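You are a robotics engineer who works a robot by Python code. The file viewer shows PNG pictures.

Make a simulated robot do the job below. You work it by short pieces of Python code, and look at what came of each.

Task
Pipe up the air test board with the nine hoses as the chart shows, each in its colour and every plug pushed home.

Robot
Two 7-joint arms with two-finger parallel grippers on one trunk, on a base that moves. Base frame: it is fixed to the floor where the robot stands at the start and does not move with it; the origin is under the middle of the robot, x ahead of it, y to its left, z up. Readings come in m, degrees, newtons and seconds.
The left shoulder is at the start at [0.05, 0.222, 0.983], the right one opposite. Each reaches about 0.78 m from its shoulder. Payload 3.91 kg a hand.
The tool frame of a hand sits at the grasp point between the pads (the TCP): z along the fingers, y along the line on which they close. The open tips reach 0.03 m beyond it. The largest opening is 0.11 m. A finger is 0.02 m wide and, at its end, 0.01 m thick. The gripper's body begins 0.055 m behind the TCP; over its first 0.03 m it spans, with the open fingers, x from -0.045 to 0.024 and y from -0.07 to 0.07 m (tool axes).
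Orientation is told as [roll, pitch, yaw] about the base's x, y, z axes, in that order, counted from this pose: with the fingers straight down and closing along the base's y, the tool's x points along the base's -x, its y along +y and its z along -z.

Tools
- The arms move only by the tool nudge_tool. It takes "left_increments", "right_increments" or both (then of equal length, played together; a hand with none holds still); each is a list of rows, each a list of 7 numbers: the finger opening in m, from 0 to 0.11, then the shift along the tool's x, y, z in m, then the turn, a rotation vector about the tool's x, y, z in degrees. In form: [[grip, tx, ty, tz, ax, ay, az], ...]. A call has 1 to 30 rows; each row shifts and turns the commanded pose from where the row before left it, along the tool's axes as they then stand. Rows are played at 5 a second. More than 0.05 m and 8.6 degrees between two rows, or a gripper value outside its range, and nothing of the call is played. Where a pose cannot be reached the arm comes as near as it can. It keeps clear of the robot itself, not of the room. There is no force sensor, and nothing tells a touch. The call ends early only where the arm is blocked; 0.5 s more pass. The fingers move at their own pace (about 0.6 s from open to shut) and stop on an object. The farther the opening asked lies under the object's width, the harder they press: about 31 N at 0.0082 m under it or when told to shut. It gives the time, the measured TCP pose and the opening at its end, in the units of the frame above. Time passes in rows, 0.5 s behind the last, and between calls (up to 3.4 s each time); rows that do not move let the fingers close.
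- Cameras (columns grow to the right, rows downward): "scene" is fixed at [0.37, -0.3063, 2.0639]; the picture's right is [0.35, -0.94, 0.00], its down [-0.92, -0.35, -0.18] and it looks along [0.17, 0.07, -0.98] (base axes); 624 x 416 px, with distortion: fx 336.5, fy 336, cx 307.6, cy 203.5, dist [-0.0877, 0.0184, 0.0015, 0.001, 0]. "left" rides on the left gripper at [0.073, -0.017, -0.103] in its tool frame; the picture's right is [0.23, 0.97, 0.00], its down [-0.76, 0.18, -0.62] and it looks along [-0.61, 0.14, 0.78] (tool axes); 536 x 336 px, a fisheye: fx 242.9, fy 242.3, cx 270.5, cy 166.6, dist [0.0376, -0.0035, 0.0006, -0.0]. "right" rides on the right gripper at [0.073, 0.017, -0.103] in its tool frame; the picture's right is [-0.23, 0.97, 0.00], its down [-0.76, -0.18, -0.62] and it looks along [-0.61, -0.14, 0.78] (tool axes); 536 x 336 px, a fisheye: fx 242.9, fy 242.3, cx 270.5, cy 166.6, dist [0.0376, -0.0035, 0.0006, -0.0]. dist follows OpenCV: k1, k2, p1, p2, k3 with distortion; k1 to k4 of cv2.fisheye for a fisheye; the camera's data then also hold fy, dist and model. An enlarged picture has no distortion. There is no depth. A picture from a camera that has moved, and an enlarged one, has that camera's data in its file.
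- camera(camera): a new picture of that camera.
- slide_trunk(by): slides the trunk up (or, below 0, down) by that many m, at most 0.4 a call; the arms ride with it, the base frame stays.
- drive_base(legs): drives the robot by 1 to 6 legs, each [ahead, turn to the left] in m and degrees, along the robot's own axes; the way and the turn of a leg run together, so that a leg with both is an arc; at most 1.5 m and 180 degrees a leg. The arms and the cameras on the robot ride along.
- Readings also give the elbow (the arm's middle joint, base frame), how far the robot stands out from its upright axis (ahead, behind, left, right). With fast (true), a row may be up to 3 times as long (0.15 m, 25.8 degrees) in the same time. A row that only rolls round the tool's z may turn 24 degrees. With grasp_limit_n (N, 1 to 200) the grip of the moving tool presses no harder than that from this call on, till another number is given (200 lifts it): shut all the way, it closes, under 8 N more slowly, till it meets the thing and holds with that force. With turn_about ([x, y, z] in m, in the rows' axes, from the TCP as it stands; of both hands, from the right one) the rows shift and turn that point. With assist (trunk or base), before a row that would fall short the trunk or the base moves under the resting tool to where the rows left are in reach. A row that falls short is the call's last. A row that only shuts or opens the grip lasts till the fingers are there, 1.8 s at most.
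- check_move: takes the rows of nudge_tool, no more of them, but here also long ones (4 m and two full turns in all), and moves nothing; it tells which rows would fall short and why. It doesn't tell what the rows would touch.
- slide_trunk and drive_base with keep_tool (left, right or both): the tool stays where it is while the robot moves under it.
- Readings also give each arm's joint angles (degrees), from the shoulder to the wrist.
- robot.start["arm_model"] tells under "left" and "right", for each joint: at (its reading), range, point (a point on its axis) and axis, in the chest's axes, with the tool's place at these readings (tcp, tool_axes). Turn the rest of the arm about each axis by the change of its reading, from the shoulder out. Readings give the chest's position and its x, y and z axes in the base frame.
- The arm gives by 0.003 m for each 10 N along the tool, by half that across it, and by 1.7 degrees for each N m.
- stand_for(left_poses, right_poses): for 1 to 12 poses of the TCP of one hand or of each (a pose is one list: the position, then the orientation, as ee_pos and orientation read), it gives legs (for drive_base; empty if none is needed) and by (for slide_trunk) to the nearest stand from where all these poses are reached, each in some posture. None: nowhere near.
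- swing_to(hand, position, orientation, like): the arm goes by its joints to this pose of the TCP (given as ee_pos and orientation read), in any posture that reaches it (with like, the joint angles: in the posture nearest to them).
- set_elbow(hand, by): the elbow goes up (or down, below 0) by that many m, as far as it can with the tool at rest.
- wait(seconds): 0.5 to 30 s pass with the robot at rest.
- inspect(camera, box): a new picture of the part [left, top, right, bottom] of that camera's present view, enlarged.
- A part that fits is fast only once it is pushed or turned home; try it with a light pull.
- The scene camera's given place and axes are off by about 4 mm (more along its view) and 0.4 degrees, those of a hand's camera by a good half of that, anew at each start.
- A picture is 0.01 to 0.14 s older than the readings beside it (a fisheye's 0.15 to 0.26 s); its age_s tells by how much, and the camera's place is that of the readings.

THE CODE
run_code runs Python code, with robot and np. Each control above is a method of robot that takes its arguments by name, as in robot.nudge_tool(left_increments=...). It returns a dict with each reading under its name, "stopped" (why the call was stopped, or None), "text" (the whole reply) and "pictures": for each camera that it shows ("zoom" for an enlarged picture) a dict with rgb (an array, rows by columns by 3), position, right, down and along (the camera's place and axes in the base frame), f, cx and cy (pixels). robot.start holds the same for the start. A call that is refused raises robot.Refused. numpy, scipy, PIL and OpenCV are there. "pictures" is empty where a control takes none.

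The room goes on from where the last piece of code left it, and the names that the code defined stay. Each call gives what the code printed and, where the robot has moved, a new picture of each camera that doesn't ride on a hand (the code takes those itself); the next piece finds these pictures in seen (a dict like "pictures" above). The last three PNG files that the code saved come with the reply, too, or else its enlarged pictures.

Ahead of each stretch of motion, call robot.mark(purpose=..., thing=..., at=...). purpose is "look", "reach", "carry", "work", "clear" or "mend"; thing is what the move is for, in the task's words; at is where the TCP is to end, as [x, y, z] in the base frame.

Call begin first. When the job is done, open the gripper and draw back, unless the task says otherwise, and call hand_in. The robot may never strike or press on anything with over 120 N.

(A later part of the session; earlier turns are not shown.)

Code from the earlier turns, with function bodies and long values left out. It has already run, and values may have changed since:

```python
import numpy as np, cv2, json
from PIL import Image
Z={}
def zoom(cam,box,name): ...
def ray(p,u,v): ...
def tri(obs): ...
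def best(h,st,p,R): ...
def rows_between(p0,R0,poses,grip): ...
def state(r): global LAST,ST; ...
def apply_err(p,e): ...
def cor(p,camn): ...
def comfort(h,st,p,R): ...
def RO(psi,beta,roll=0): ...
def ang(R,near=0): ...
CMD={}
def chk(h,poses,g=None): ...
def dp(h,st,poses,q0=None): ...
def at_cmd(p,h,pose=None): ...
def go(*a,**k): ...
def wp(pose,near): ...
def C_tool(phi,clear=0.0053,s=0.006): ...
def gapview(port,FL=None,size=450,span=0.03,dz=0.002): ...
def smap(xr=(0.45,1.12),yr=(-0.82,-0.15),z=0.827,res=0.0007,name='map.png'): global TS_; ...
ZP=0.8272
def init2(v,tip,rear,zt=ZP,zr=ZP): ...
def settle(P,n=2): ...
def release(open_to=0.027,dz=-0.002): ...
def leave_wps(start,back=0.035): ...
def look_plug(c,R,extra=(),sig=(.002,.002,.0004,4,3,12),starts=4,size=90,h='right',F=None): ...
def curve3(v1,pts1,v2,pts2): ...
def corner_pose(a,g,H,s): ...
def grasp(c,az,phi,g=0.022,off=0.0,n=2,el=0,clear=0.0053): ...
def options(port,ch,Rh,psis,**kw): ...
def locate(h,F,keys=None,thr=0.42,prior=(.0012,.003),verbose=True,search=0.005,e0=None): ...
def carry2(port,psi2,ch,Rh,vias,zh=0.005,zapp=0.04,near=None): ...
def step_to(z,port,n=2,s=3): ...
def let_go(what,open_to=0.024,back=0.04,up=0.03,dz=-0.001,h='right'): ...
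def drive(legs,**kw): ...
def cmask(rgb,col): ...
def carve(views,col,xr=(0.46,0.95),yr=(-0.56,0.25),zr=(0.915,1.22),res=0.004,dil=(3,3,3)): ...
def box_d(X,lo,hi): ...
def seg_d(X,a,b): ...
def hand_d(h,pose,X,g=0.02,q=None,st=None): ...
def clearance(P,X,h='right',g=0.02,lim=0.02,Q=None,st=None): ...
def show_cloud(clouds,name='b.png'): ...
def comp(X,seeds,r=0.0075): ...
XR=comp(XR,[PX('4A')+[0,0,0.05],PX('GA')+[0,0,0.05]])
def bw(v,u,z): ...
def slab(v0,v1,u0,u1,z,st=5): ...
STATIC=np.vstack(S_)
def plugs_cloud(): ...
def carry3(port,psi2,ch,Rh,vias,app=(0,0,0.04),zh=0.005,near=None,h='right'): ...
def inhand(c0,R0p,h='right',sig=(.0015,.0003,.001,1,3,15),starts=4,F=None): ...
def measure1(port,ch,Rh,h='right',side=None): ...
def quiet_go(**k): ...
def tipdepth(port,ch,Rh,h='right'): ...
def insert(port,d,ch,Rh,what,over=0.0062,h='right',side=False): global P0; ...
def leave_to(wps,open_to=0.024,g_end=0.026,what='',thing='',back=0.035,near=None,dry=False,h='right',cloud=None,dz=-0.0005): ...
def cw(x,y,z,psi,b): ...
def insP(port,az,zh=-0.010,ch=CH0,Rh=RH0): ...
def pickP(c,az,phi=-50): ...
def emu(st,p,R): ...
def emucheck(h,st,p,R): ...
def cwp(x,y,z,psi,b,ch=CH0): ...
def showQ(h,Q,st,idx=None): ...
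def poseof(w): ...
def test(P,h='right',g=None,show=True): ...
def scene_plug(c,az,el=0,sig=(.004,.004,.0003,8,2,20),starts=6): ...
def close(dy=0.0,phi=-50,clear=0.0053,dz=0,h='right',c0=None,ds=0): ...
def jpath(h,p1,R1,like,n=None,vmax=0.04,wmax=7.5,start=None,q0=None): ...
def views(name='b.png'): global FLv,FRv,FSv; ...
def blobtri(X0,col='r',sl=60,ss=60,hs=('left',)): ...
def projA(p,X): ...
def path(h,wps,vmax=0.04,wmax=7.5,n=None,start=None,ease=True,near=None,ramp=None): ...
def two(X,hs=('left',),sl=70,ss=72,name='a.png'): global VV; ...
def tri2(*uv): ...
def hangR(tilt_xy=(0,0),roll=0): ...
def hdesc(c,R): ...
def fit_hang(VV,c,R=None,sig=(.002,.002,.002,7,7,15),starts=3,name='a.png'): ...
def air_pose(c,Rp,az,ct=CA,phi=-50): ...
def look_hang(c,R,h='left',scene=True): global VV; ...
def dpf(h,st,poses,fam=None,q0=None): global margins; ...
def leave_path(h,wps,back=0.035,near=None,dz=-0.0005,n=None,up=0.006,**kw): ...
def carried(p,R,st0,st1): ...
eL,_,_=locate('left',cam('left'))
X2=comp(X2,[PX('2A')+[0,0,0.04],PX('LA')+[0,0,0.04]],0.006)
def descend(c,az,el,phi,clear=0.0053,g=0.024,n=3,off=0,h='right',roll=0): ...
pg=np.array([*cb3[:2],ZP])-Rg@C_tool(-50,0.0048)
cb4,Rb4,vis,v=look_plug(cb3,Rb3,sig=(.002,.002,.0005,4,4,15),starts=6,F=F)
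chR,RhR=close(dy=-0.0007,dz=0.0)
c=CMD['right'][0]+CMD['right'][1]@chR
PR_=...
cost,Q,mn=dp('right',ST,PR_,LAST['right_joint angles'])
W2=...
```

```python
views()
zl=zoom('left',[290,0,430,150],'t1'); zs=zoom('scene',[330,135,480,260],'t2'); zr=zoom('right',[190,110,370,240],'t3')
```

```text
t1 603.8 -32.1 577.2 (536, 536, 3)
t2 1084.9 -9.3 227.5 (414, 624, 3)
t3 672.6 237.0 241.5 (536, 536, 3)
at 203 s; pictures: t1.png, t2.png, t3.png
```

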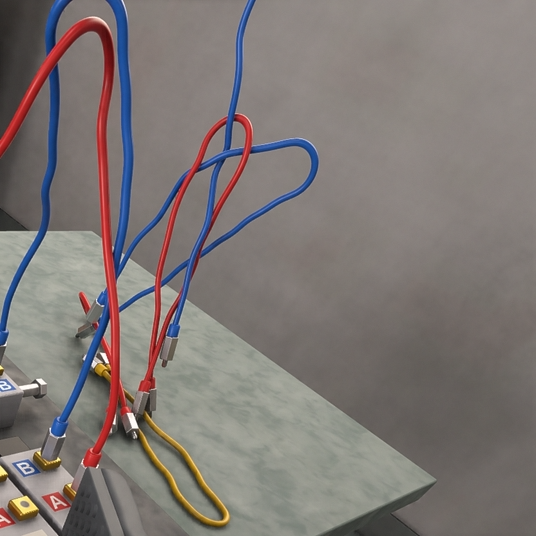

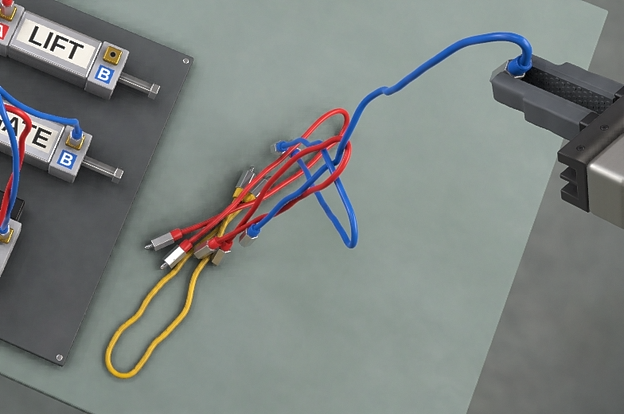

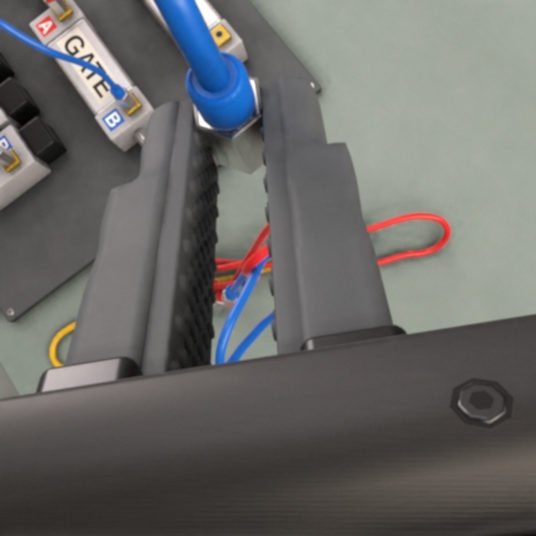

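```python
zl=zoom('left',[305,0,395,90],'t1'); zs=zoom('scene',[375,160,435,200],'t2'); zl2=zoom('left',[290,0,430,150],'t3')
```

```text
t1 955.7 -119.2 849.2 (536, 536, 3)
t2 3414.9 -686.3 449.4 (414, 624, 3)
t3 603.8 -32.1 577.2 (536, 536, 3)
at 203 s; pictures: t1.png, t2.png, t3.png
```

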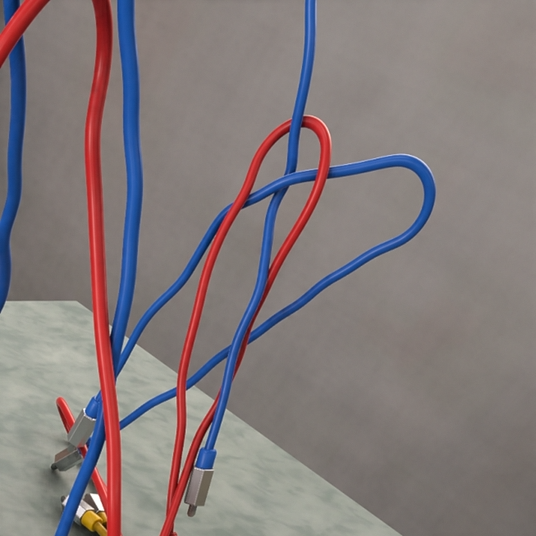

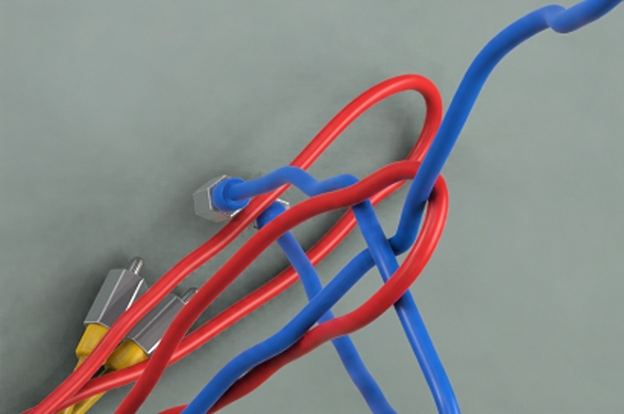

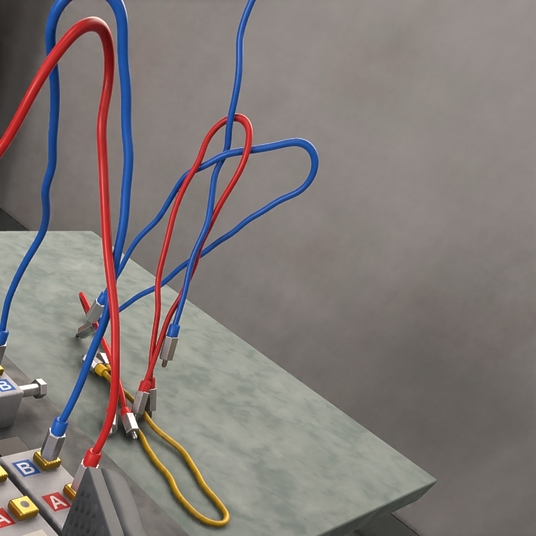

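```python
zl=apply_err(at_cmd(Z['t3'],'left'),eL); zs=cor(robot.inspect(camera='scene',box=[330,135,480,260])['pictures']['zoom'],'scene')
pts={'R4 bend':((235,116),(335,141)),'B3 bend':((316,155),(353,246)),'lock':((228,154),(329,164)),'plug a':((169,348),(248,239)),'B3b plug':((95,312),(279,148)),'B3a plug':((85,328),(293,154)),'R4a plug':((141,401),(205,249)),'R4b plug':((151,399),(219,256)),'R3a':((115,425),(160,242)),'R3b':((131,425),(173,258)),'R3 bend':((82,294),(340,110))}
T3={}
for k,(a,b) in pts.items():
    X,e=tri([(zl,*a),(zs,*b)]); T3[k]=X; print(k,X.round(3),e[0])
TR_=carve([zs,zl],'r',xr=(0.5,0.9),yr=(-0.65,-0.38),zr=(0.83,1.3),res=0.003); TB_=carve([zs,zl],'b',xr=(0.5,0.9),yr=(-0.65,-0.38),zr=(0.83,1.3),res=0.003)
def show3(clouds,c=(0.7,-0.5,1.0),k=1100,name='c.png'):
    im=np.full((520,1500,3),40,np.uint8)
    for X,colr in clouds:
        for x,y,z in X-np.array(c):
            cv2.circle(im,(int(250-y*k),int(260-x*k)),1,colr,-1);cv2.circle(im,(int(750-y*k),int(260-z*k)),1,colr,-1);cv2.circle(im,(int(1250+x*k),int(260-z*k)),1,colr,-1)
    for d in np.arange(-0.2,0.21,0.05):
        cv2.putText(im,'%.2f'%(c[1]+d),(int(250-d*k)-18,12),0,0.35,(255,255,0),1);cv2.putText(im,'%.2f'%(c[0]+d),(0,int(260-d*k)+4),0,0.35,(255,255,0),1)
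        cv2.putText(im,'%.2f'%(c[1]+d),(int(750-d*k)-18,12),0,0.35,(255,255,0),1);cv2.putText(im,'%.2f'%(c[2]+d),(500,int(260-d*k)+4),0,0.35,(255,255,0),1);cv2.putText(im,'%.2f'%(c[0]+d),(int(1250+d*k)-18,12),0,0.35,(255,255,0),1)
    Image.fromarray(im).save(name)
show3([(TR_,(255,60,60)),(TB_,(60,120,255))],c=(0.7,-0.5,1.04))
```

```text
R4 bend [ 0.73  -0.517  1.086] 0.0042
B3 bend [ 0.651 -0.56   1.079] 0.0047
lock [ 0.72  -0.522  1.058] 0.001
plug a [ 0.667 -0.5    0.89 ] 0.0009
B3b plug [ 0.784 -0.503  0.87 ] 0.0001
B3a plug [ 0.799 -0.524  0.836] 0.0051
R4a plug [ 0.651 -0.466  0.841] 0.0
R4b plug [ 0.649 -0.483  0.84 ] 0.0007
R3a [ 0.641 -0.417  0.828] 0.0023
R3b [ 0.631 -0.436  0.829] 0.0005
R3 bend [ 0.859 -0.559  0.851] 0.0007
at 203 s; pictures: c.png
```

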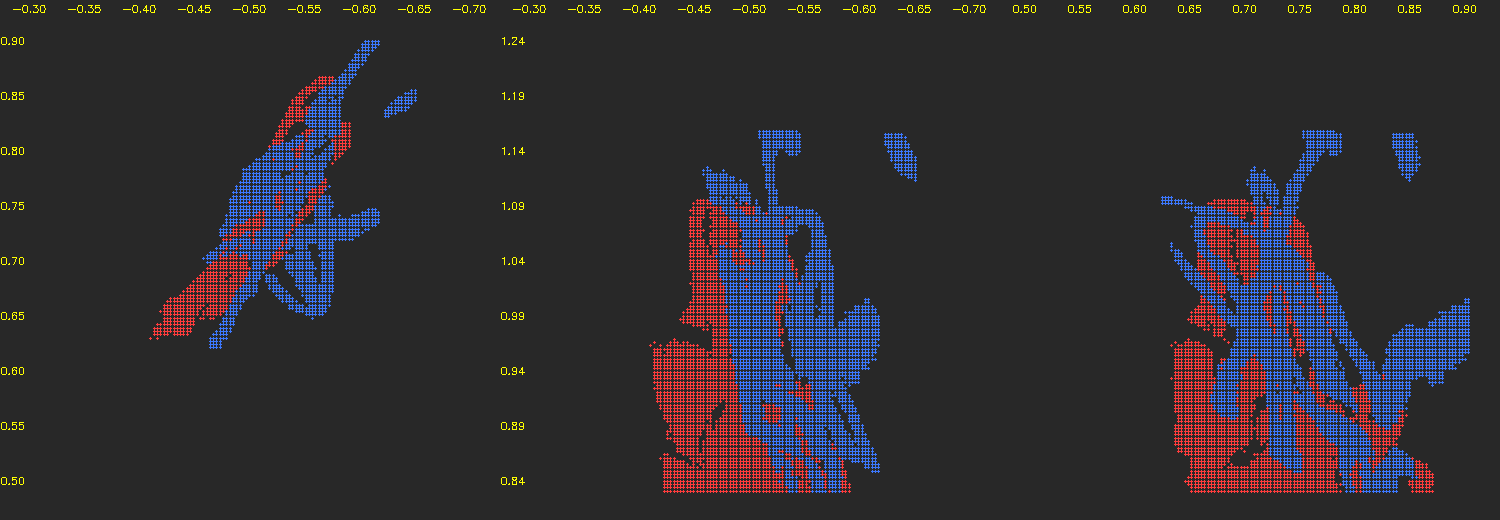

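```python
zl1=apply_err(at_cmd(Z['t1'],'left'),eL)
cs=[(322,150),(329,165),(338,188),(346,210),(354,232),(355,243),(350,247),(343,238),(334,222),(320,195),(308,170)]
for u,(X,e) in zip([(290,180),(325,170),(360,165),(400,160),(425,175),(430,200),(410,238),(370,258),(330,285)],curve3(zl1,[(290,180),(325,170),(360,165),(400,160),(425,175),(430,200)],zs,cs[:7])+curve3(zl1,[(410,238),(370,258),(330,285)],zs,cs[6:])): print(u,X,e)
def tcpw(x,y,z,az,b): return (np.array([x,y,z]),az+180,b)
PL_=path('left',[tcpw(0.44,-0.18,1.09,-38,-78),tcpw(0.475,-0.38,1.10,-25,-74),tcpw(0.55,-0.53,1.11,0,-70),tcpw(0.595,-0.575,1.10,12,-70)],near=142)
test(PL_,'left'); clearance(PL_,np.vstack([STATIC,XR,X2,plugs_cloud()]),'left',g=0.06)
E_=[poseof(tcpw(0.665,-0.553,1.074,14,-70)),poseof(tcpw(0.60,-0.57,0.98,10,-62)),poseof(tcpw(0.55,-0.60,0.89,0,-55))]
print(chk('left',PL_+E_)[:300]); cost,Q,mn=dp('left',ST,PL_+E_,LAST['left_joint angles']); showQ('left',Q,ST,[0,5,10,len(PL_)-1,len(PL_),len(PL_)+1,len(PL_)+2])
```

```text
(290, 180) [ 0.7204 -0.5224  1.0568] 0.0
(325, 170) [ 0.7056 -0.5291  1.0672] 0.0002
(360, 165) [ 0.6906 -0.537   1.0749] 0.0002
(400, 160) [ 0.6736 -0.546   1.0832] 0.0001
(425, 175) [ 0.6609 -0.557   1.0805] 0.0
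(430, 200) [ 0.6539 -0.5641  1.0706] 0.0
(410, 238) [ 0.6537 -0.5653  1.0508] 0.0
(370, 258) [ 0.6669 -0.5579  1.0348] 0.0
(330, 285) [ 0.6809 -0.5546  1.0138] 0.0
left 18 1000000000 -99 None left hand would fall short: row 16, 17, 18 (row 16: joint 2 at its end (1 is at the shoulder); short by 0.016 m and 3.0 degrees; no clear posture reaches the last pose from here; it does with the tool turned by [-10.0, -2.0, -28.0] degrees about the base axes;
  min 0.086 finger row 4/18 at [ 0.57 -0.12  1.1 ] | close: 
left hand would fall short: row 16, 17, 18, 19, 20, 21 (row 16: joint 2 at its end (1 is at the shoulder); short by 0.016 m and 3.0 degrees; no clear posture reaches the last pose from here; it does with the tool turned by [-17.0, 0.0, -25.0] degrees about the base axes; with assist the robot looks 
Traceback (most recent call last):
  File "code153", line 8, in <module>
    print(chk('left',PL_+E_)[:300]); cost,Q,mn=dp('left',ST,PL_+E_,LAST['left_joint angles']); showQ('left',Q,ST,[0,5,10,len(PL_)-1,len(PL_),len(PL_)+1,len(PL_)+2])
                                                                                               ~~~~~^^^^^^^^^^^^^^^^^^^^^^^^^^^^^^^^^^^^^^^^^^^^^^^^^^^^^^^^^^^^^^^^
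  File "code116", line 4, in showQ
    for i in (idx or np.linspace(0,len(Q)-1,6).round().astype(int)): print('   ',i,Q[i].round().astype(int),'elb',fkw(h,Q[i],st)[2][3].round(2))
                                                                                   ~^^^
TypeError: 'NoneType' object is not subscriptable
at 203 s; pictures: scene
```

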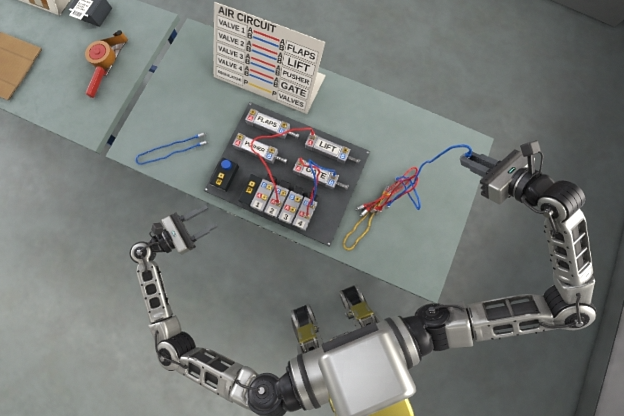

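```python
for hd in (42.3,34,27,20):
    S_=(*ST[:2],hd,1.2); print('hd',hd,'LB',[comfort('right',S_,*insP('LB',a)) for a in (60,70,80)],'hold',comfort('right',S_,*CMD['right']),'2B',comfort('left',S_,*insP('2B',-50)))
    for nm,pp in (('bend',(0.665,-0.553,1.074)),('low',(0.58,-0.55,0.89))):
        for b in (-75,-55):
            print('  ',nm,b,' '.join('%d:%d'%(az,best('left',S_,np.array(pp),RO(az+180,b))[0]) for az in (-45,-30,-15,0,15,28)))
```

```text
hd 42.3 LB [110, 150, 235] hold 105 2B 180
   bend -75 -45:4 -30:2 -15:-2 0:-9 15:-19 28:-31
   bend -55 -45:-1 -30:-2 -15:-6 0:-13 15:-22 28:-50
   low -75 -45:15 -30:13 -15:8 0:1 15:-8 28:-50
   low -55 -45:10 -30:9 -15:5 0:0 15:-7 28:-17
hd 34 LB [120, 195, 255] hold 95 2B 190
   bend -75 -45:14 -30:12 -15:6 0:-1 15:-11 28:-21
   bend -55 -45:9 -30:7 -15:2 0:-4 15:-12 28:-21
   low -75 -45:23 -30:21 -15:15 0:7 15:-1 28:-12
   low -55 -45:19 -30:17 -15:12 0:6 15:-1 28:-9
hd 27 LB [170, 180, 275] hold 100 2B 140
   bend -75 -45:23 -30:20 -15:13 0:5 15:-3 28:-13
   bend -55 -45:18 -30:15 -15:10 0:3 15:-4 28:-13
   low -75 -45:30 -30:26 -15:20 0:12 15:3 28:-4
   low -55 -45:25 -30:23 -15:18 0:11 15:3 28:-3
hd 20 LB [160, 175, 0] hold 95 2B 135
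   bend -75 -45:32 -30:28 -15:21 0:12 15:3 28:-5
   bend -55 -45:27 -30:24 -15:18 0:11 15:3 28:-4
   low -75 -45:37 -30:33 -15:26 0:17 15:8 28:0
   low -55 -45:33 -30:30 -15:24 0:17 15:9 28:2
at 203 s; pictures: none, as the robot has not moved
```

```python
S3=(*ST[:2],ST[2]-15.5,ST[3])
PL_=path('left',[tcpw(0.405,-0.13,1.09,-28,-76),tcpw(0.425,-0.30,1.11,-12,-70)],near=142)
ok=test(PL_,'left'); clearance(PL_,np.vstack([STATIC,XR,X2,plugs_cloud()]),'left',g=0.06); print(carried(*PL_[-1],ST,S3)[0])
if ok:
    robot.mark(purpose='mend',thing='other blue hose caught on the one in hand',at=[0.665,-0.553,1.08])
    go(left=PL_,gl=0.06)
    keepR=CMD['right']; r=drive([[0,-15.5]],keep_tool='right'); print(CMD['right'][0]-keepR[0],LAST['right_joint angles'],CMD['left'][0],ang(CMD['left'][1],150)); views()
```

```text
left 10 1000000000 -99 None left hand would fall short: row 10 (row 10: joint 4 at its end (1 is at the shoulder); short by 0.005 m and 1.0 degrees; the last pose is in reach with the trunk moved by -0.1 m; with assist the robot looks for a place from which the rows are in reach)
  min 0.114 finger row 4/10 at [ 0.57 -0.12  1.1 ] | close: 
[ 0.4756 -0.3801  1.11  ]
at 203 s; pictures: scene
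```

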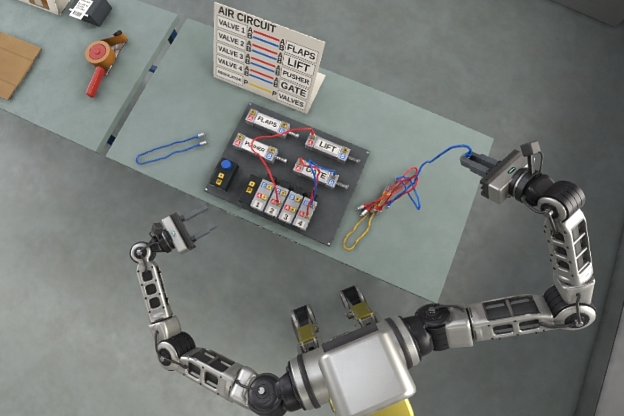

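```python
PL_=path('left',[tcpw(0.43,-0.13,1.085,-30,-77),tcpw(0.47,-0.31,1.09,-15,-72)],near=142)
ok=test(PL_,'left'); clearance(PL_,np.vstack([STATIC,XR,X2,plugs_cloud()]),'left',g=0.06); print(carried(*PL_[-1],ST,S3)[0])
for t in (0.3,0.6,1): print(hand_d('left',carried(*PL_[-1],ST,(*ST[:2],ST[2]-15.5*t,ST[3])),XR,0.06)[:2])
if ok:
    robot.mark(purpose='mend',thing='other blue hose caught on the one in hand',at=[0.665,-0.553,1.08])
    go(left=PL_,gl=0.06)
    keepR=CMD['right']; r=drive([[0,-15.5]],keep_tool='right'); print(CMD['right'][0]-keepR[0],LAST['right_joint angles'],CMD['left'][0],ang(CMD['left'][1],150)); views()
```

```text
left 11 399 10 [ 105.   32. -117.  134.   -2.  -40.  -76.] every row is in reach
  min 0.082 finger row 8/11 at [ 0.53 -0.22  1.  ] | close: 
[ 0.5163 -0.4018  1.09  ]
(np.float64(0.08780908953184464), 'finger')
(np.float64(0.10213629199143921), 'finger')
(np.float64(0.11427642351884475), 'rail')
left t=205.4 cmd [ 0.47 -0.31  1.09] err mm [0.9 1.2 1.8] deg [-0.11 -0.07  0.11] w 0.0604 q [  50   33  -62  134 -152   52   37] elb [ 0.1  -0.08  1.04] chest 1.200
stand [ 0.1566 -0.5308 26.5     1.2004] None t 208.6
[-0.0003  0.001  -0.0009] [-7.0, 128.2, 29.3, 90.3, -37.0, 57.4, -16.9] [ 0.5175 -0.3998  1.0921] [149.2945 -72.0562  -0.2533]
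at 209 s; pictures: scene, b.png
```

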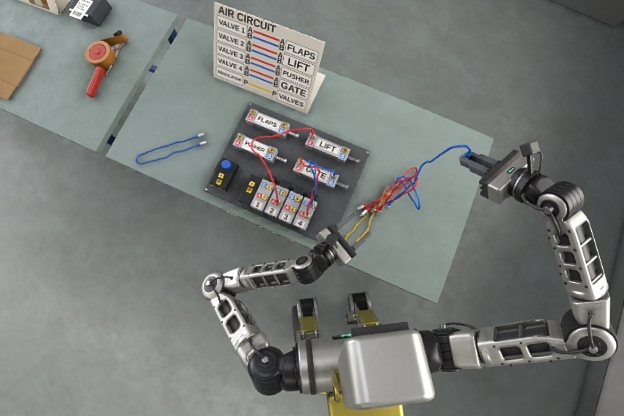

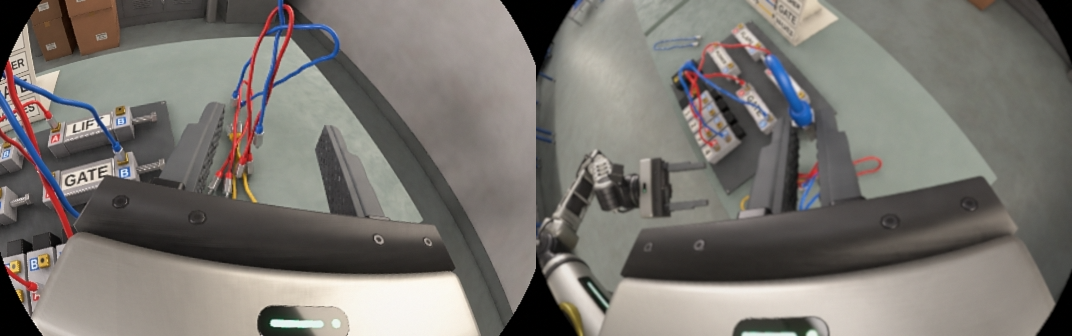

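```python
Rp=RO(172,-68); pp=np.array([0.686,-0.553,1.074])-0.03*Rp[:,2]
PL_=path('left',[(np.array([0.565,-0.505,1.115]),163,-70),(pp-0.055*Rp[:,2],171,-68),(pp,172,-68)],near=150)
ok=test(PL_,'left'); print(chk('left',PL_+[poseof(tcpw(0.62,-0.555,0.98,-8,-64)),poseof(tcpw(0.58,-0.56,0.89,-8,-58))])[:200])
if ok:
    go(left=settle(PL_),gl=0.064); views(); z=zoom('left',[190,40,360,210],'t1'); zs=zoom('scene',[365,160,445,220],'t2')
```

```text
left 8 510 0 [ 100.  -14. -106.   91. -154.   62.  100.] every row is in reach
every row is in reach
left t=211.9 cmd [ 0.6585 -0.5491  1.0852] err mm [ 0.1 -0.8 -0.4] deg [ 0.22 -0.03 -0.14] w 0.0643 q [  85  -12  -94   90 -162   68   84] elb [ 0.39 -0.25  1.17] chest 1.196
t1 673.9 252.4 405.2 (536, 536, 3)
t2 2280.0 -355.5 300.6 (414, 624, 3)
at 212 s; pictures: scene, b.png, t1.png, t2.png
```

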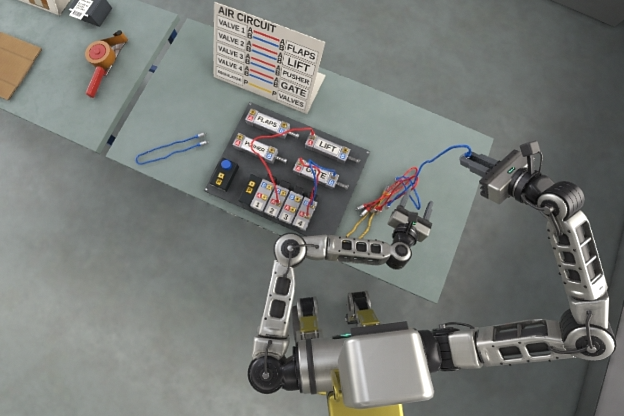

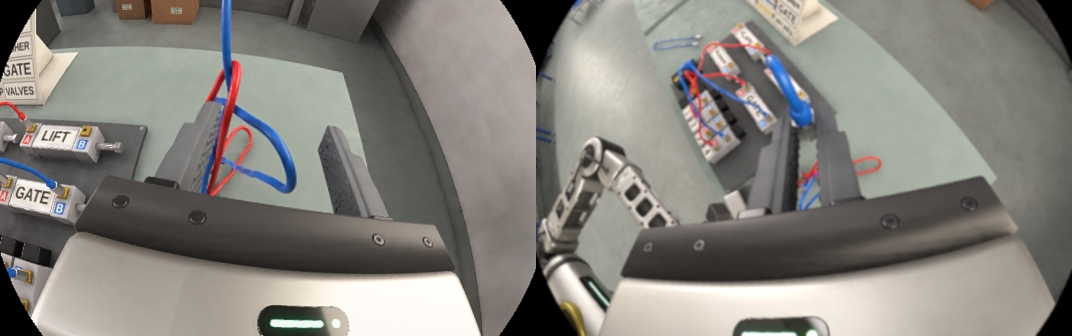

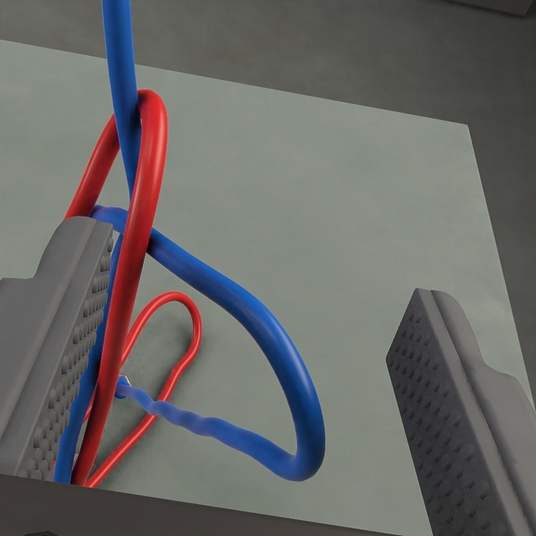

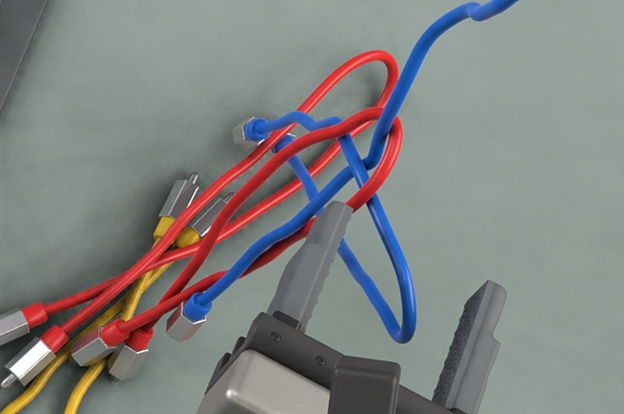

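```python
go(left=[CMD['left']]*5,gl=[0.045,0.025,0.008,0.0,0.0],free=False); views(); z=zoom('left',[190,40,360,210],'t1'); zs=zoom('scene',[365,160,445,220],'t2')
```

```text
left t=213.4 cmd [ 0.6585 -0.5494  1.0851] err mm [-0.7 -0.4  1.2] deg [ 0.15 -0.02 -0.1 ] w 0.0056 q [  85  -12  -94   90 -162   68   83] elb [ 0.39 -0.25  1.17] chest 1.196
t1 673.9 252.4 405.2 (536, 536, 3)
t2 2280.0 -355.5 300.6 (414, 624, 3)
at 213 s; pictures: scene, b.png, t1.png, t2.png
```

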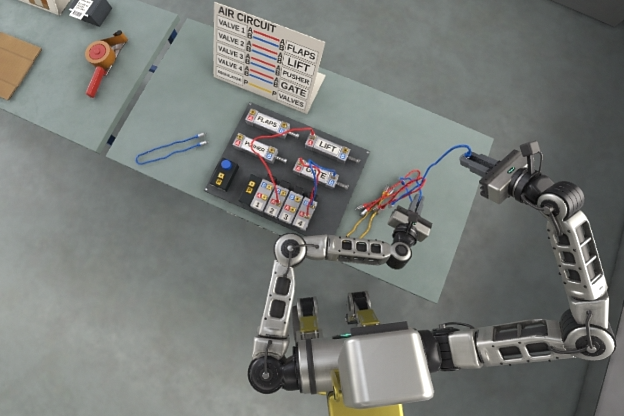

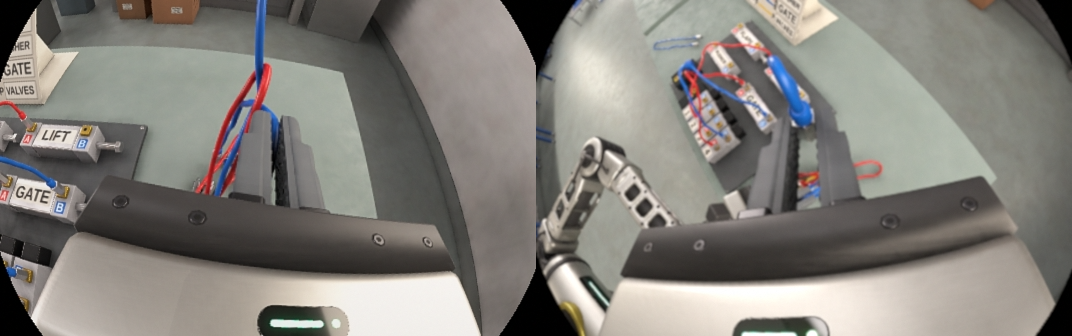

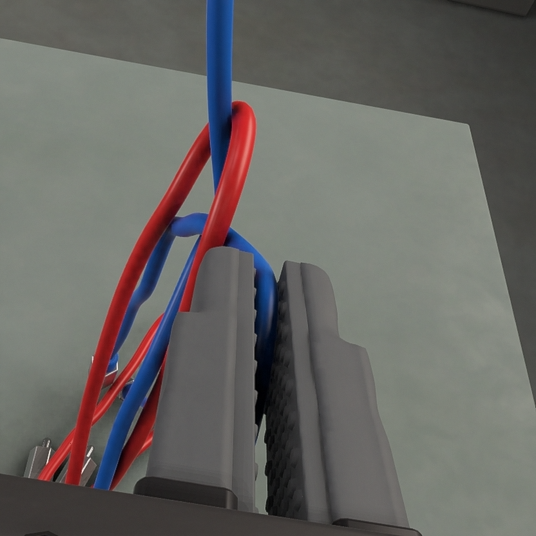

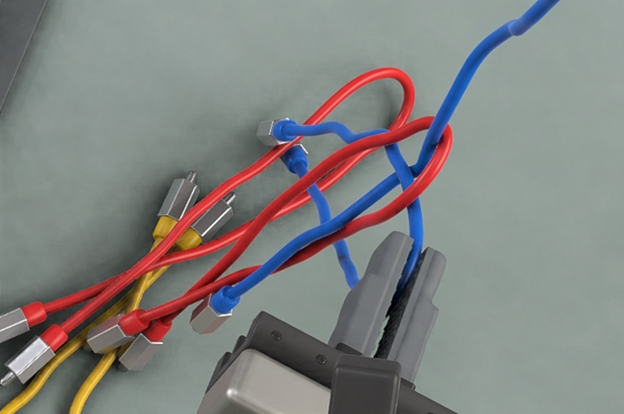

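```python
PL_=path('left',[tcpw(0.655,-0.60,1.02,-15,-66),tcpw(0.645,-0.655,0.93,-25,-60)],near=172,vmax=0.018,ramp=(2,3))
PR_=path('right',[cwp(0.715,-0.62,1.42,243,-50,chR)],near=240,n=len(PL_),ramp=(2,3))
test(PL_,'left'); test(PR_); print(chk('right',PR_+[poseof(cwp(0.70,-0.64,1.50,245,-50,chR))])[:200])
print(robot.check_move(left_increments=rows_between(*CMD['left'],PL_,0.0),right_increments=rows_between(*CMD['right'],PR_,0.0))['text'][:300])
```

```text
left 12 8080 0 [  54.  -23.  -91.   67.    7.  -47. -121.] left hand would fall short: row 9, 11 (row 9: joint 2, 5 at its end (1 is at the shoulder); short by 0.019 m and 2.0 degrees; the last pose is in reach with the trunk moved by -0.05 m; with assist the robot looks for a place from which the rows are in reach)
right 12 22 15 [ -4. 132.  31.  71. -28.  77. -27.] every row is in reach
every row is in reach
left hand would fall short: row 9, 11 (row 9: joint 2, 5 at its end (1 is at the shoulder); short by 0.019 m and 2.0 degrees; the last pose is in reach with the trunk moved by -0.05 m; with assist the robot looks for a place from which the rows are in reach)
at 213 s; pictures: scene
```

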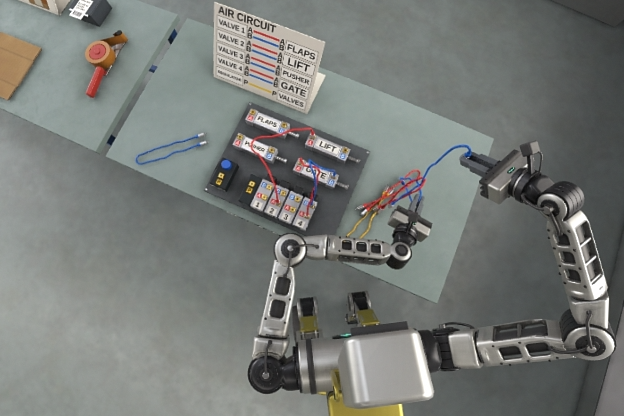

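```python
for y,az,b in ((-0.62,-20,-62),(-0.63,-20,-68),(-0.61,-15,-62),(-0.64,-25,-72),(-0.60,-20,-60)):
    PL_=path('left',[tcpw(0.65,(y-0.55)/2,1.01,(az-8)/2,(b-68)/2),tcpw(0.63,y,0.925,az,b)],near=172,vmax=0.018,ramp=(2,3)); print(y,az,b,end=' '); test(PL_,'left')
```

```text
-0.62 -20 -62 left 12 7867 0 [  56.  -17.  -95.   77.    1.  -53. -109.] left hand would fall short: row 10, 12 (row 10: joint 2, 5 at its end (1 is at the shoulder); short by 0.016 m and 1.0 degrees; another posture of the arm reaches the last pose; with assist the robot looks for a place from which the rows are in reach)
-0.63 -20 -68 left 12 7876 0 [  54.  -17.  -98.   75.   -9.  -51. -102.] left hand would fall short: row 7, 8, 9, 10, 11 (row 7: joint 2, 5 at its end (1 is at the shoulder); short by 0.011 m and 1.0 degrees; another posture of the arm reaches the last pose; with assist the robot looks for a place from which the rows are in reach)
-0.61 -15 -62 left 12 7891 0 [  56.  -17.  -96.   77.   -1.  -58. -106.] left hand would fall short: row 10, 12 (row 10: joint 2, 5 at its end (1 is at the shoulder); short by 0.01 m and 0.0 degrees; another posture of the arm reaches the last pose; with assist the robot looks for a place from which the rows are in reach)
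-0.64 -25 -72 left 12 7831 0 [  53.  -17.  -98.   74.  -15.  -44. -100.] left hand would fall short: row 6, 7, 8, 9, 10, 11 (row 6: joint 2, 5 at its end (1 is at the shoulder); short by 0.016 m and 2.0 degrees; another posture of the arm reaches the last pose; with assist the robot looks for a place from which the rows are in reac
-0.6 -20 -60 left 11 7784 0 [  63.  -14. -100.   80.    7.  -53. -105.] every row is in reach
at 213 s; pictures: scene
```

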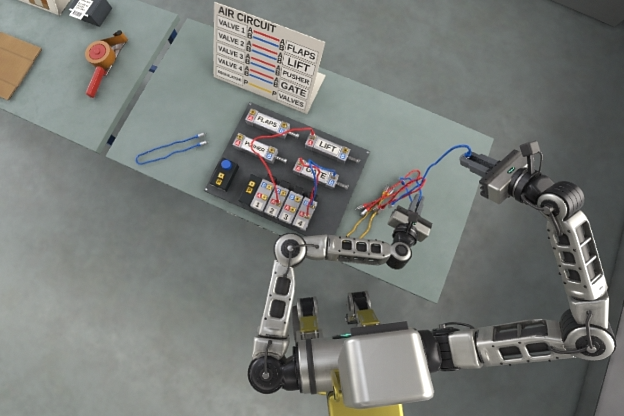

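```python
for y,az,b in ((-0.62,-20,-50),(-0.61,-20,-52),(-0.60,-20,-56),(-0.60,-20,-60)):
    PL_=path('left',[tcpw(0.65,(y-0.55)/2,1.01,(az-8)/2,(b-68)/2),tcpw(0.625,y,0.925,az,b)],near=172,vmax=0.018,ramp=(2,3)); print(y,az,b,end=' ')
    if test(PL_,'left'): break
clearance(PL_,np.vstack([STATIC,XR,plugs_cloud()]),'left',g=0.006,Q=np.array([LAST['left_joint angles']]*len(PL_)))
PR_=path('right',[cwp(0.72,-0.60,1.40,243,-50,chR)],near=240,n=len(PL_),ramp=(2,3))
robot.mark(purpose='mend',thing='draw the blue hose out of the hoses caught on it',at=PR_[-1][0].tolist())
go(left=settle(PL_,1),right=settle(PR_,1),free=False); views(); z=zoom('left',[150,0,390,240],'t1'); zs=zoom('scene',[345,150,465,250],'t2')
```

```text
-0.62 -20 -50 left 12 442 1 [  75.  -22. -107.   75. -151.   53.   77.] every row is in reach
  min 0.167 upper row 0/12 at [ 0.53 -0.22  1.  ] | close: 
right t=216.3 cmd [ 0.7091 -0.6213  1.4178] err mm [-2.4  1.1  0.3] deg [ 0.03  0.06 -0.32] w 0.0127 q [ -6 129  33  77 -32  72 -23] elb [ 0.43 -0.89  1.4 ] chest 1.200
left t=216.3 cmd [ 0.625 -0.62   0.925] err mm [-0.7  1.1 -1.3] deg [0.03 0.09 0.  ] w 0.0056 q [  72  -22 -104   74 -153   54   74] elb [ 0.38 -0.31  1.11] chest 1.200
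t1 422.8 269.2 383.1 (536, 536, 3)
t2 1362.4 -89.1 222.1 (414, 624, 3)
at 217 s; pictures: scene, b.png, t1.png, t2.png
```

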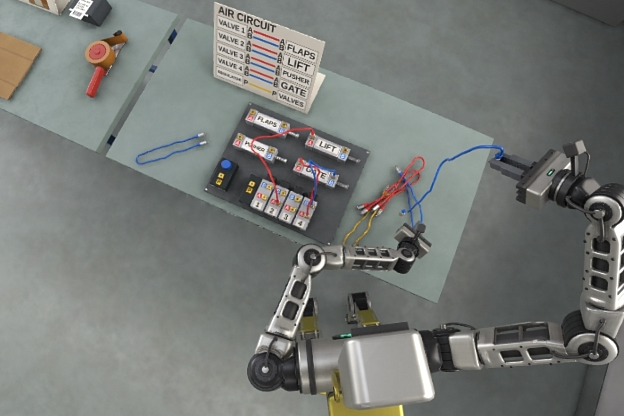

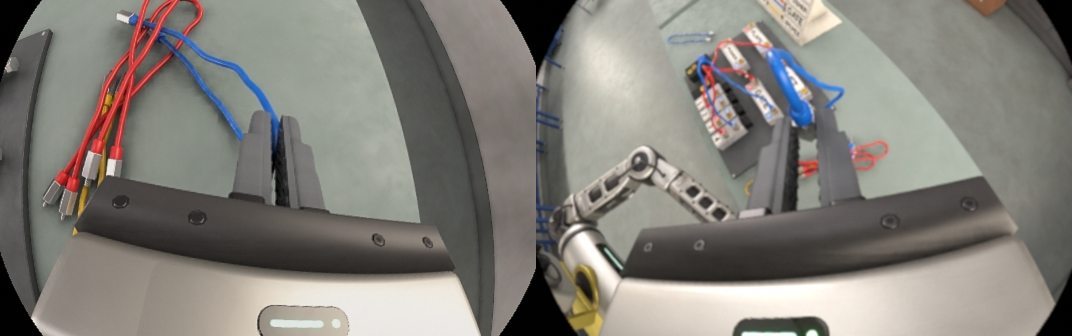

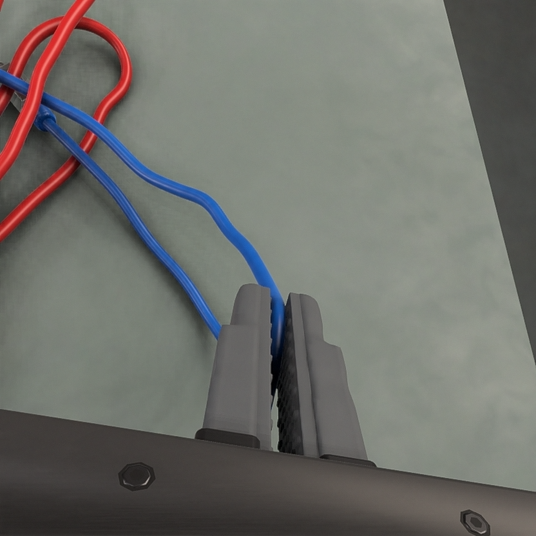

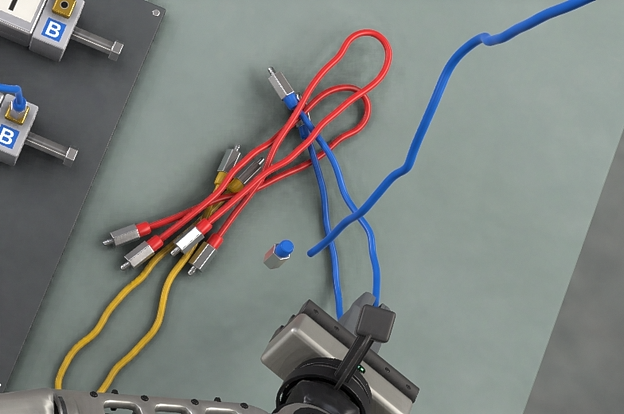

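```python
smap((0.42,0.92),(-0.80,-0.36),res=0.0006,name='map.png'); views(); z=zoom('left',[30,0,270,240],'t1')
```

```text
t1 206.1 441.8 441.8 (536, 536, 3)
at 221 s; pictures: map.png, b.png, t1.png
```

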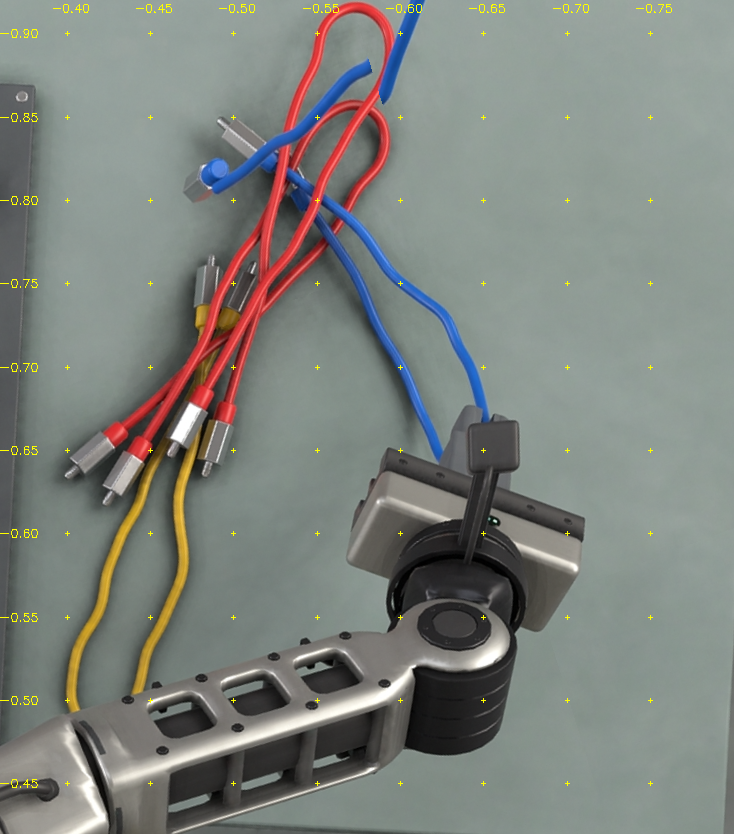

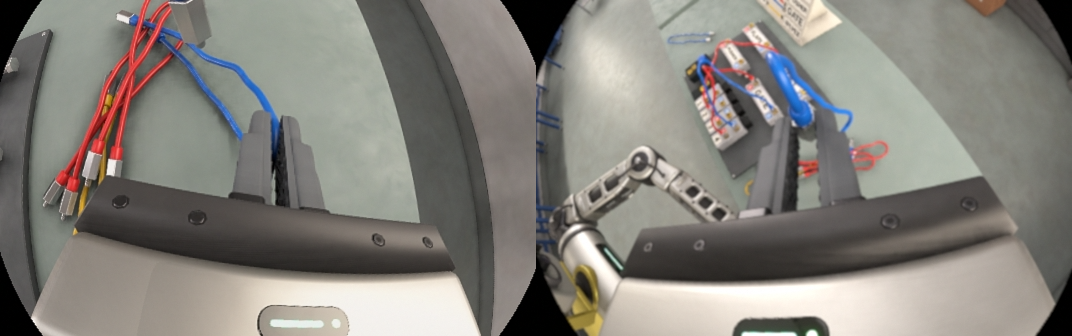

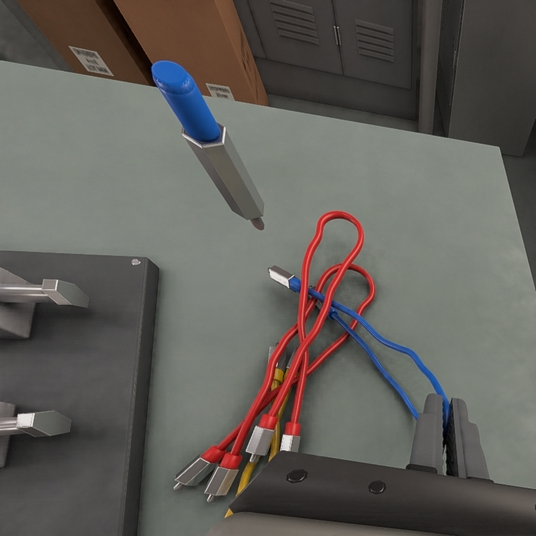

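```python
for e_ in ((0.50,-0.625,0.93,-25,-46),(0.51,-0.615,0.93,-25,-46),(0.52,-0.60,0.93,-25,-46)):
    PL_=path('left',[tcpw(0.56,(e_[1]-0.62)/2,0.965,-22,-48),tcpw(*e_)],near=160,vmax=0.022,ramp=(2,2))
    if test(PL_,'left'): break
robot.mark(purpose='mend',thing='other blue hose, laid apart on the bench',at=PL_[-1][0].tolist())
go(left=settle(PL_,1),free=False); views(); zs=zoom('scene',[345,150,465,250],'t2')
```

```text
left 8 268 3 [  73.  -16. -108.  102. -155.   70.   83.] every row is in reach
left t=226.9 cmd [ 0.5   -0.625  0.93 ] err mm [ 0.3  1.  -0.8] deg [ 0.08 -0.15  0.14] w 0.0056 q [  72  -17 -108  101 -156   70   83] elb [ 0.38 -0.28  1.11] chest 1.202
t2 1362.4 -89.1 222.1 (414, 624, 3)
at 227 s; pictures: scene, b.png, t2.png
```

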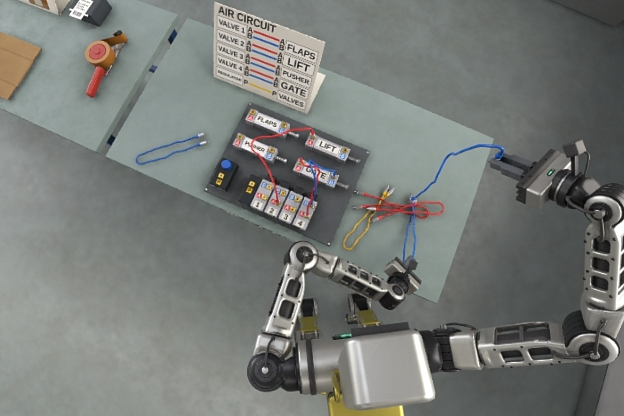

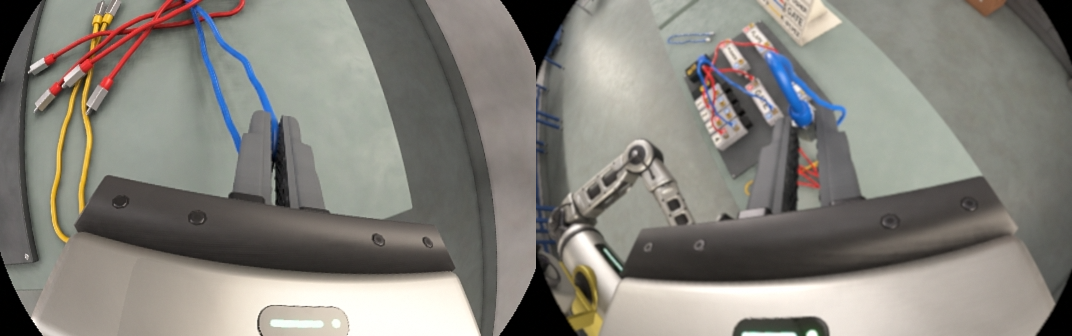

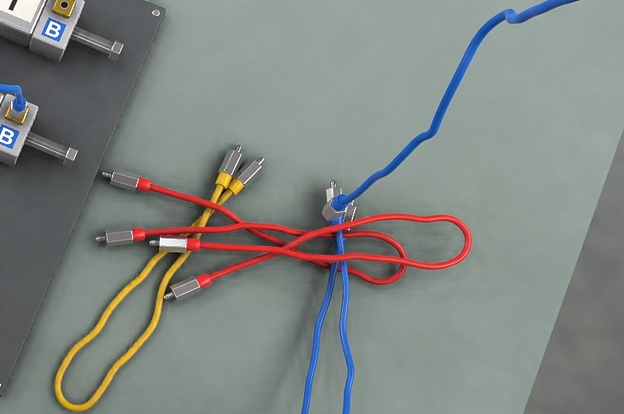

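```python
zs=cor(Z['t2'],'scene'); o,d=ray(zs,335,209); X=o+d*(1.01-o[2])/d[2]; print(X)
p,R=CMD['left']; pd=p+[-0.008,-0.002,-0.045]
A_=[(p+(pd-p)*t,R) for t in (0.35,0.75,1,1,1,1)]
pgH,RgH=air_pose(X,hangR(),-25); pre=pgH-0.075*RgH[:,2]+[0,0,-0.012]
PL_=path('left',[(pd+[-0.005,0.003,0.05],155,-48),(pre,155,-56)],start=A_[-1],near=155)
if test(A_+PL_,'left'):
    robot.mark(purpose='clear',thing='other blue hose, set down on the bench',at=pd.tolist()); quiet_go(left=A_,gl=[0,0,0,0.03,0.04,0.04])
    robot.mark(purpose='reach',thing='free plug of the blue hose',at=pgH.tolist()); go(left=settle(PL_),gl=0.04); views(); two(X)
```

```text
[ 0.6856 -0.5479  1.01  ]
left 15 492 4 [  91.    3.  -97.  103. -142.   52.   70.] every row is in reach
left t=234.5 cmd [ 0.6148 -0.5148  1.0636] err mm [-2.5  2.1 -0.1] deg [-0.09 -0.07 -0.08] w 0.0397 q [  87    3  -94  103 -143   54   67] elb [ 0.37 -0.18  1.19] chest 1.203
[500, 754]
at 235 s; pictures: scene, b.png, a.png
```

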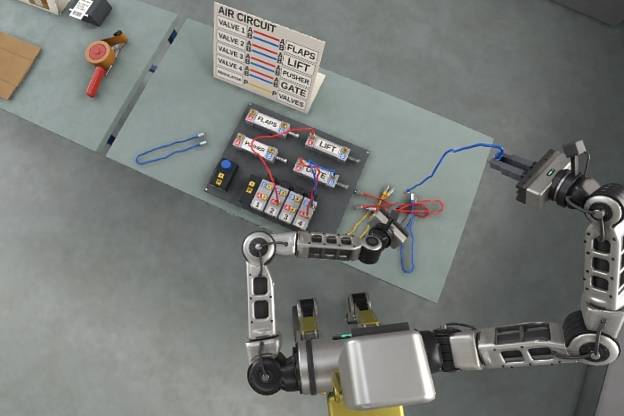

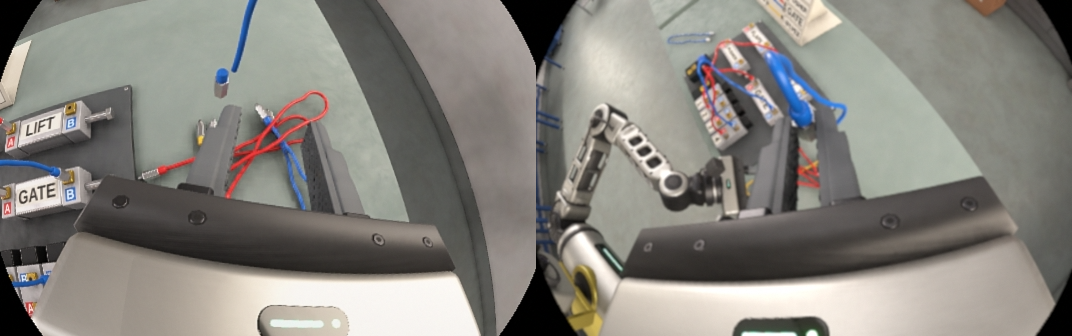

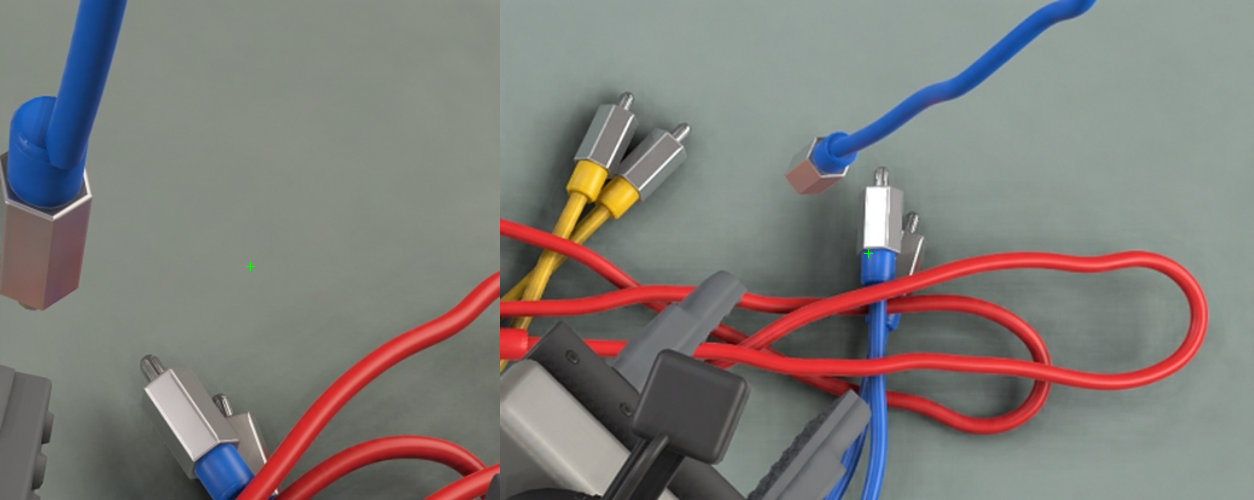

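```python
X=np.array([0.695,-0.535,1.01]); two(X,sl=90); print(LAST['time'])
```

```text
[500, 754]
234.5
at 235 s; pictures: a.png
```

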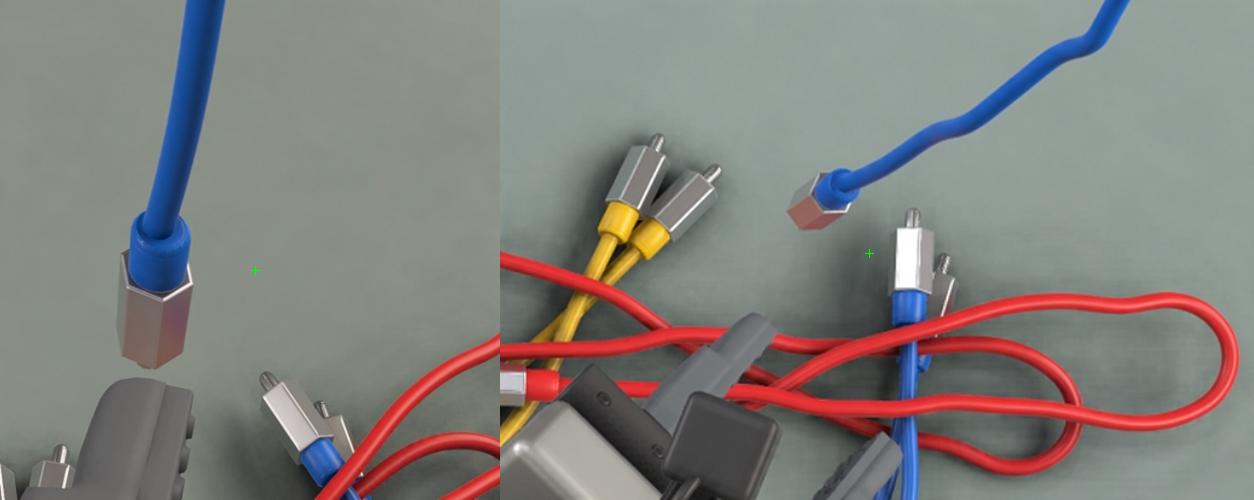

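```python
two(X,sl=90)
```

```text
[500, 754]
at 235 s; pictures: a.png
```

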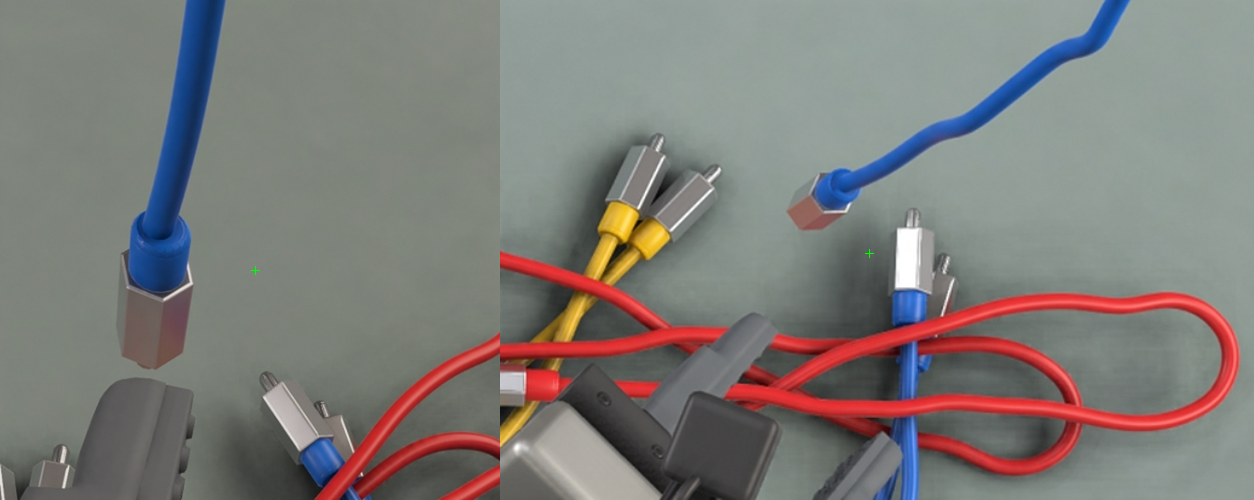

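```python
two(X,sl=90)
```

```text
[500, 754]
at 235 s; pictures: a.png
```

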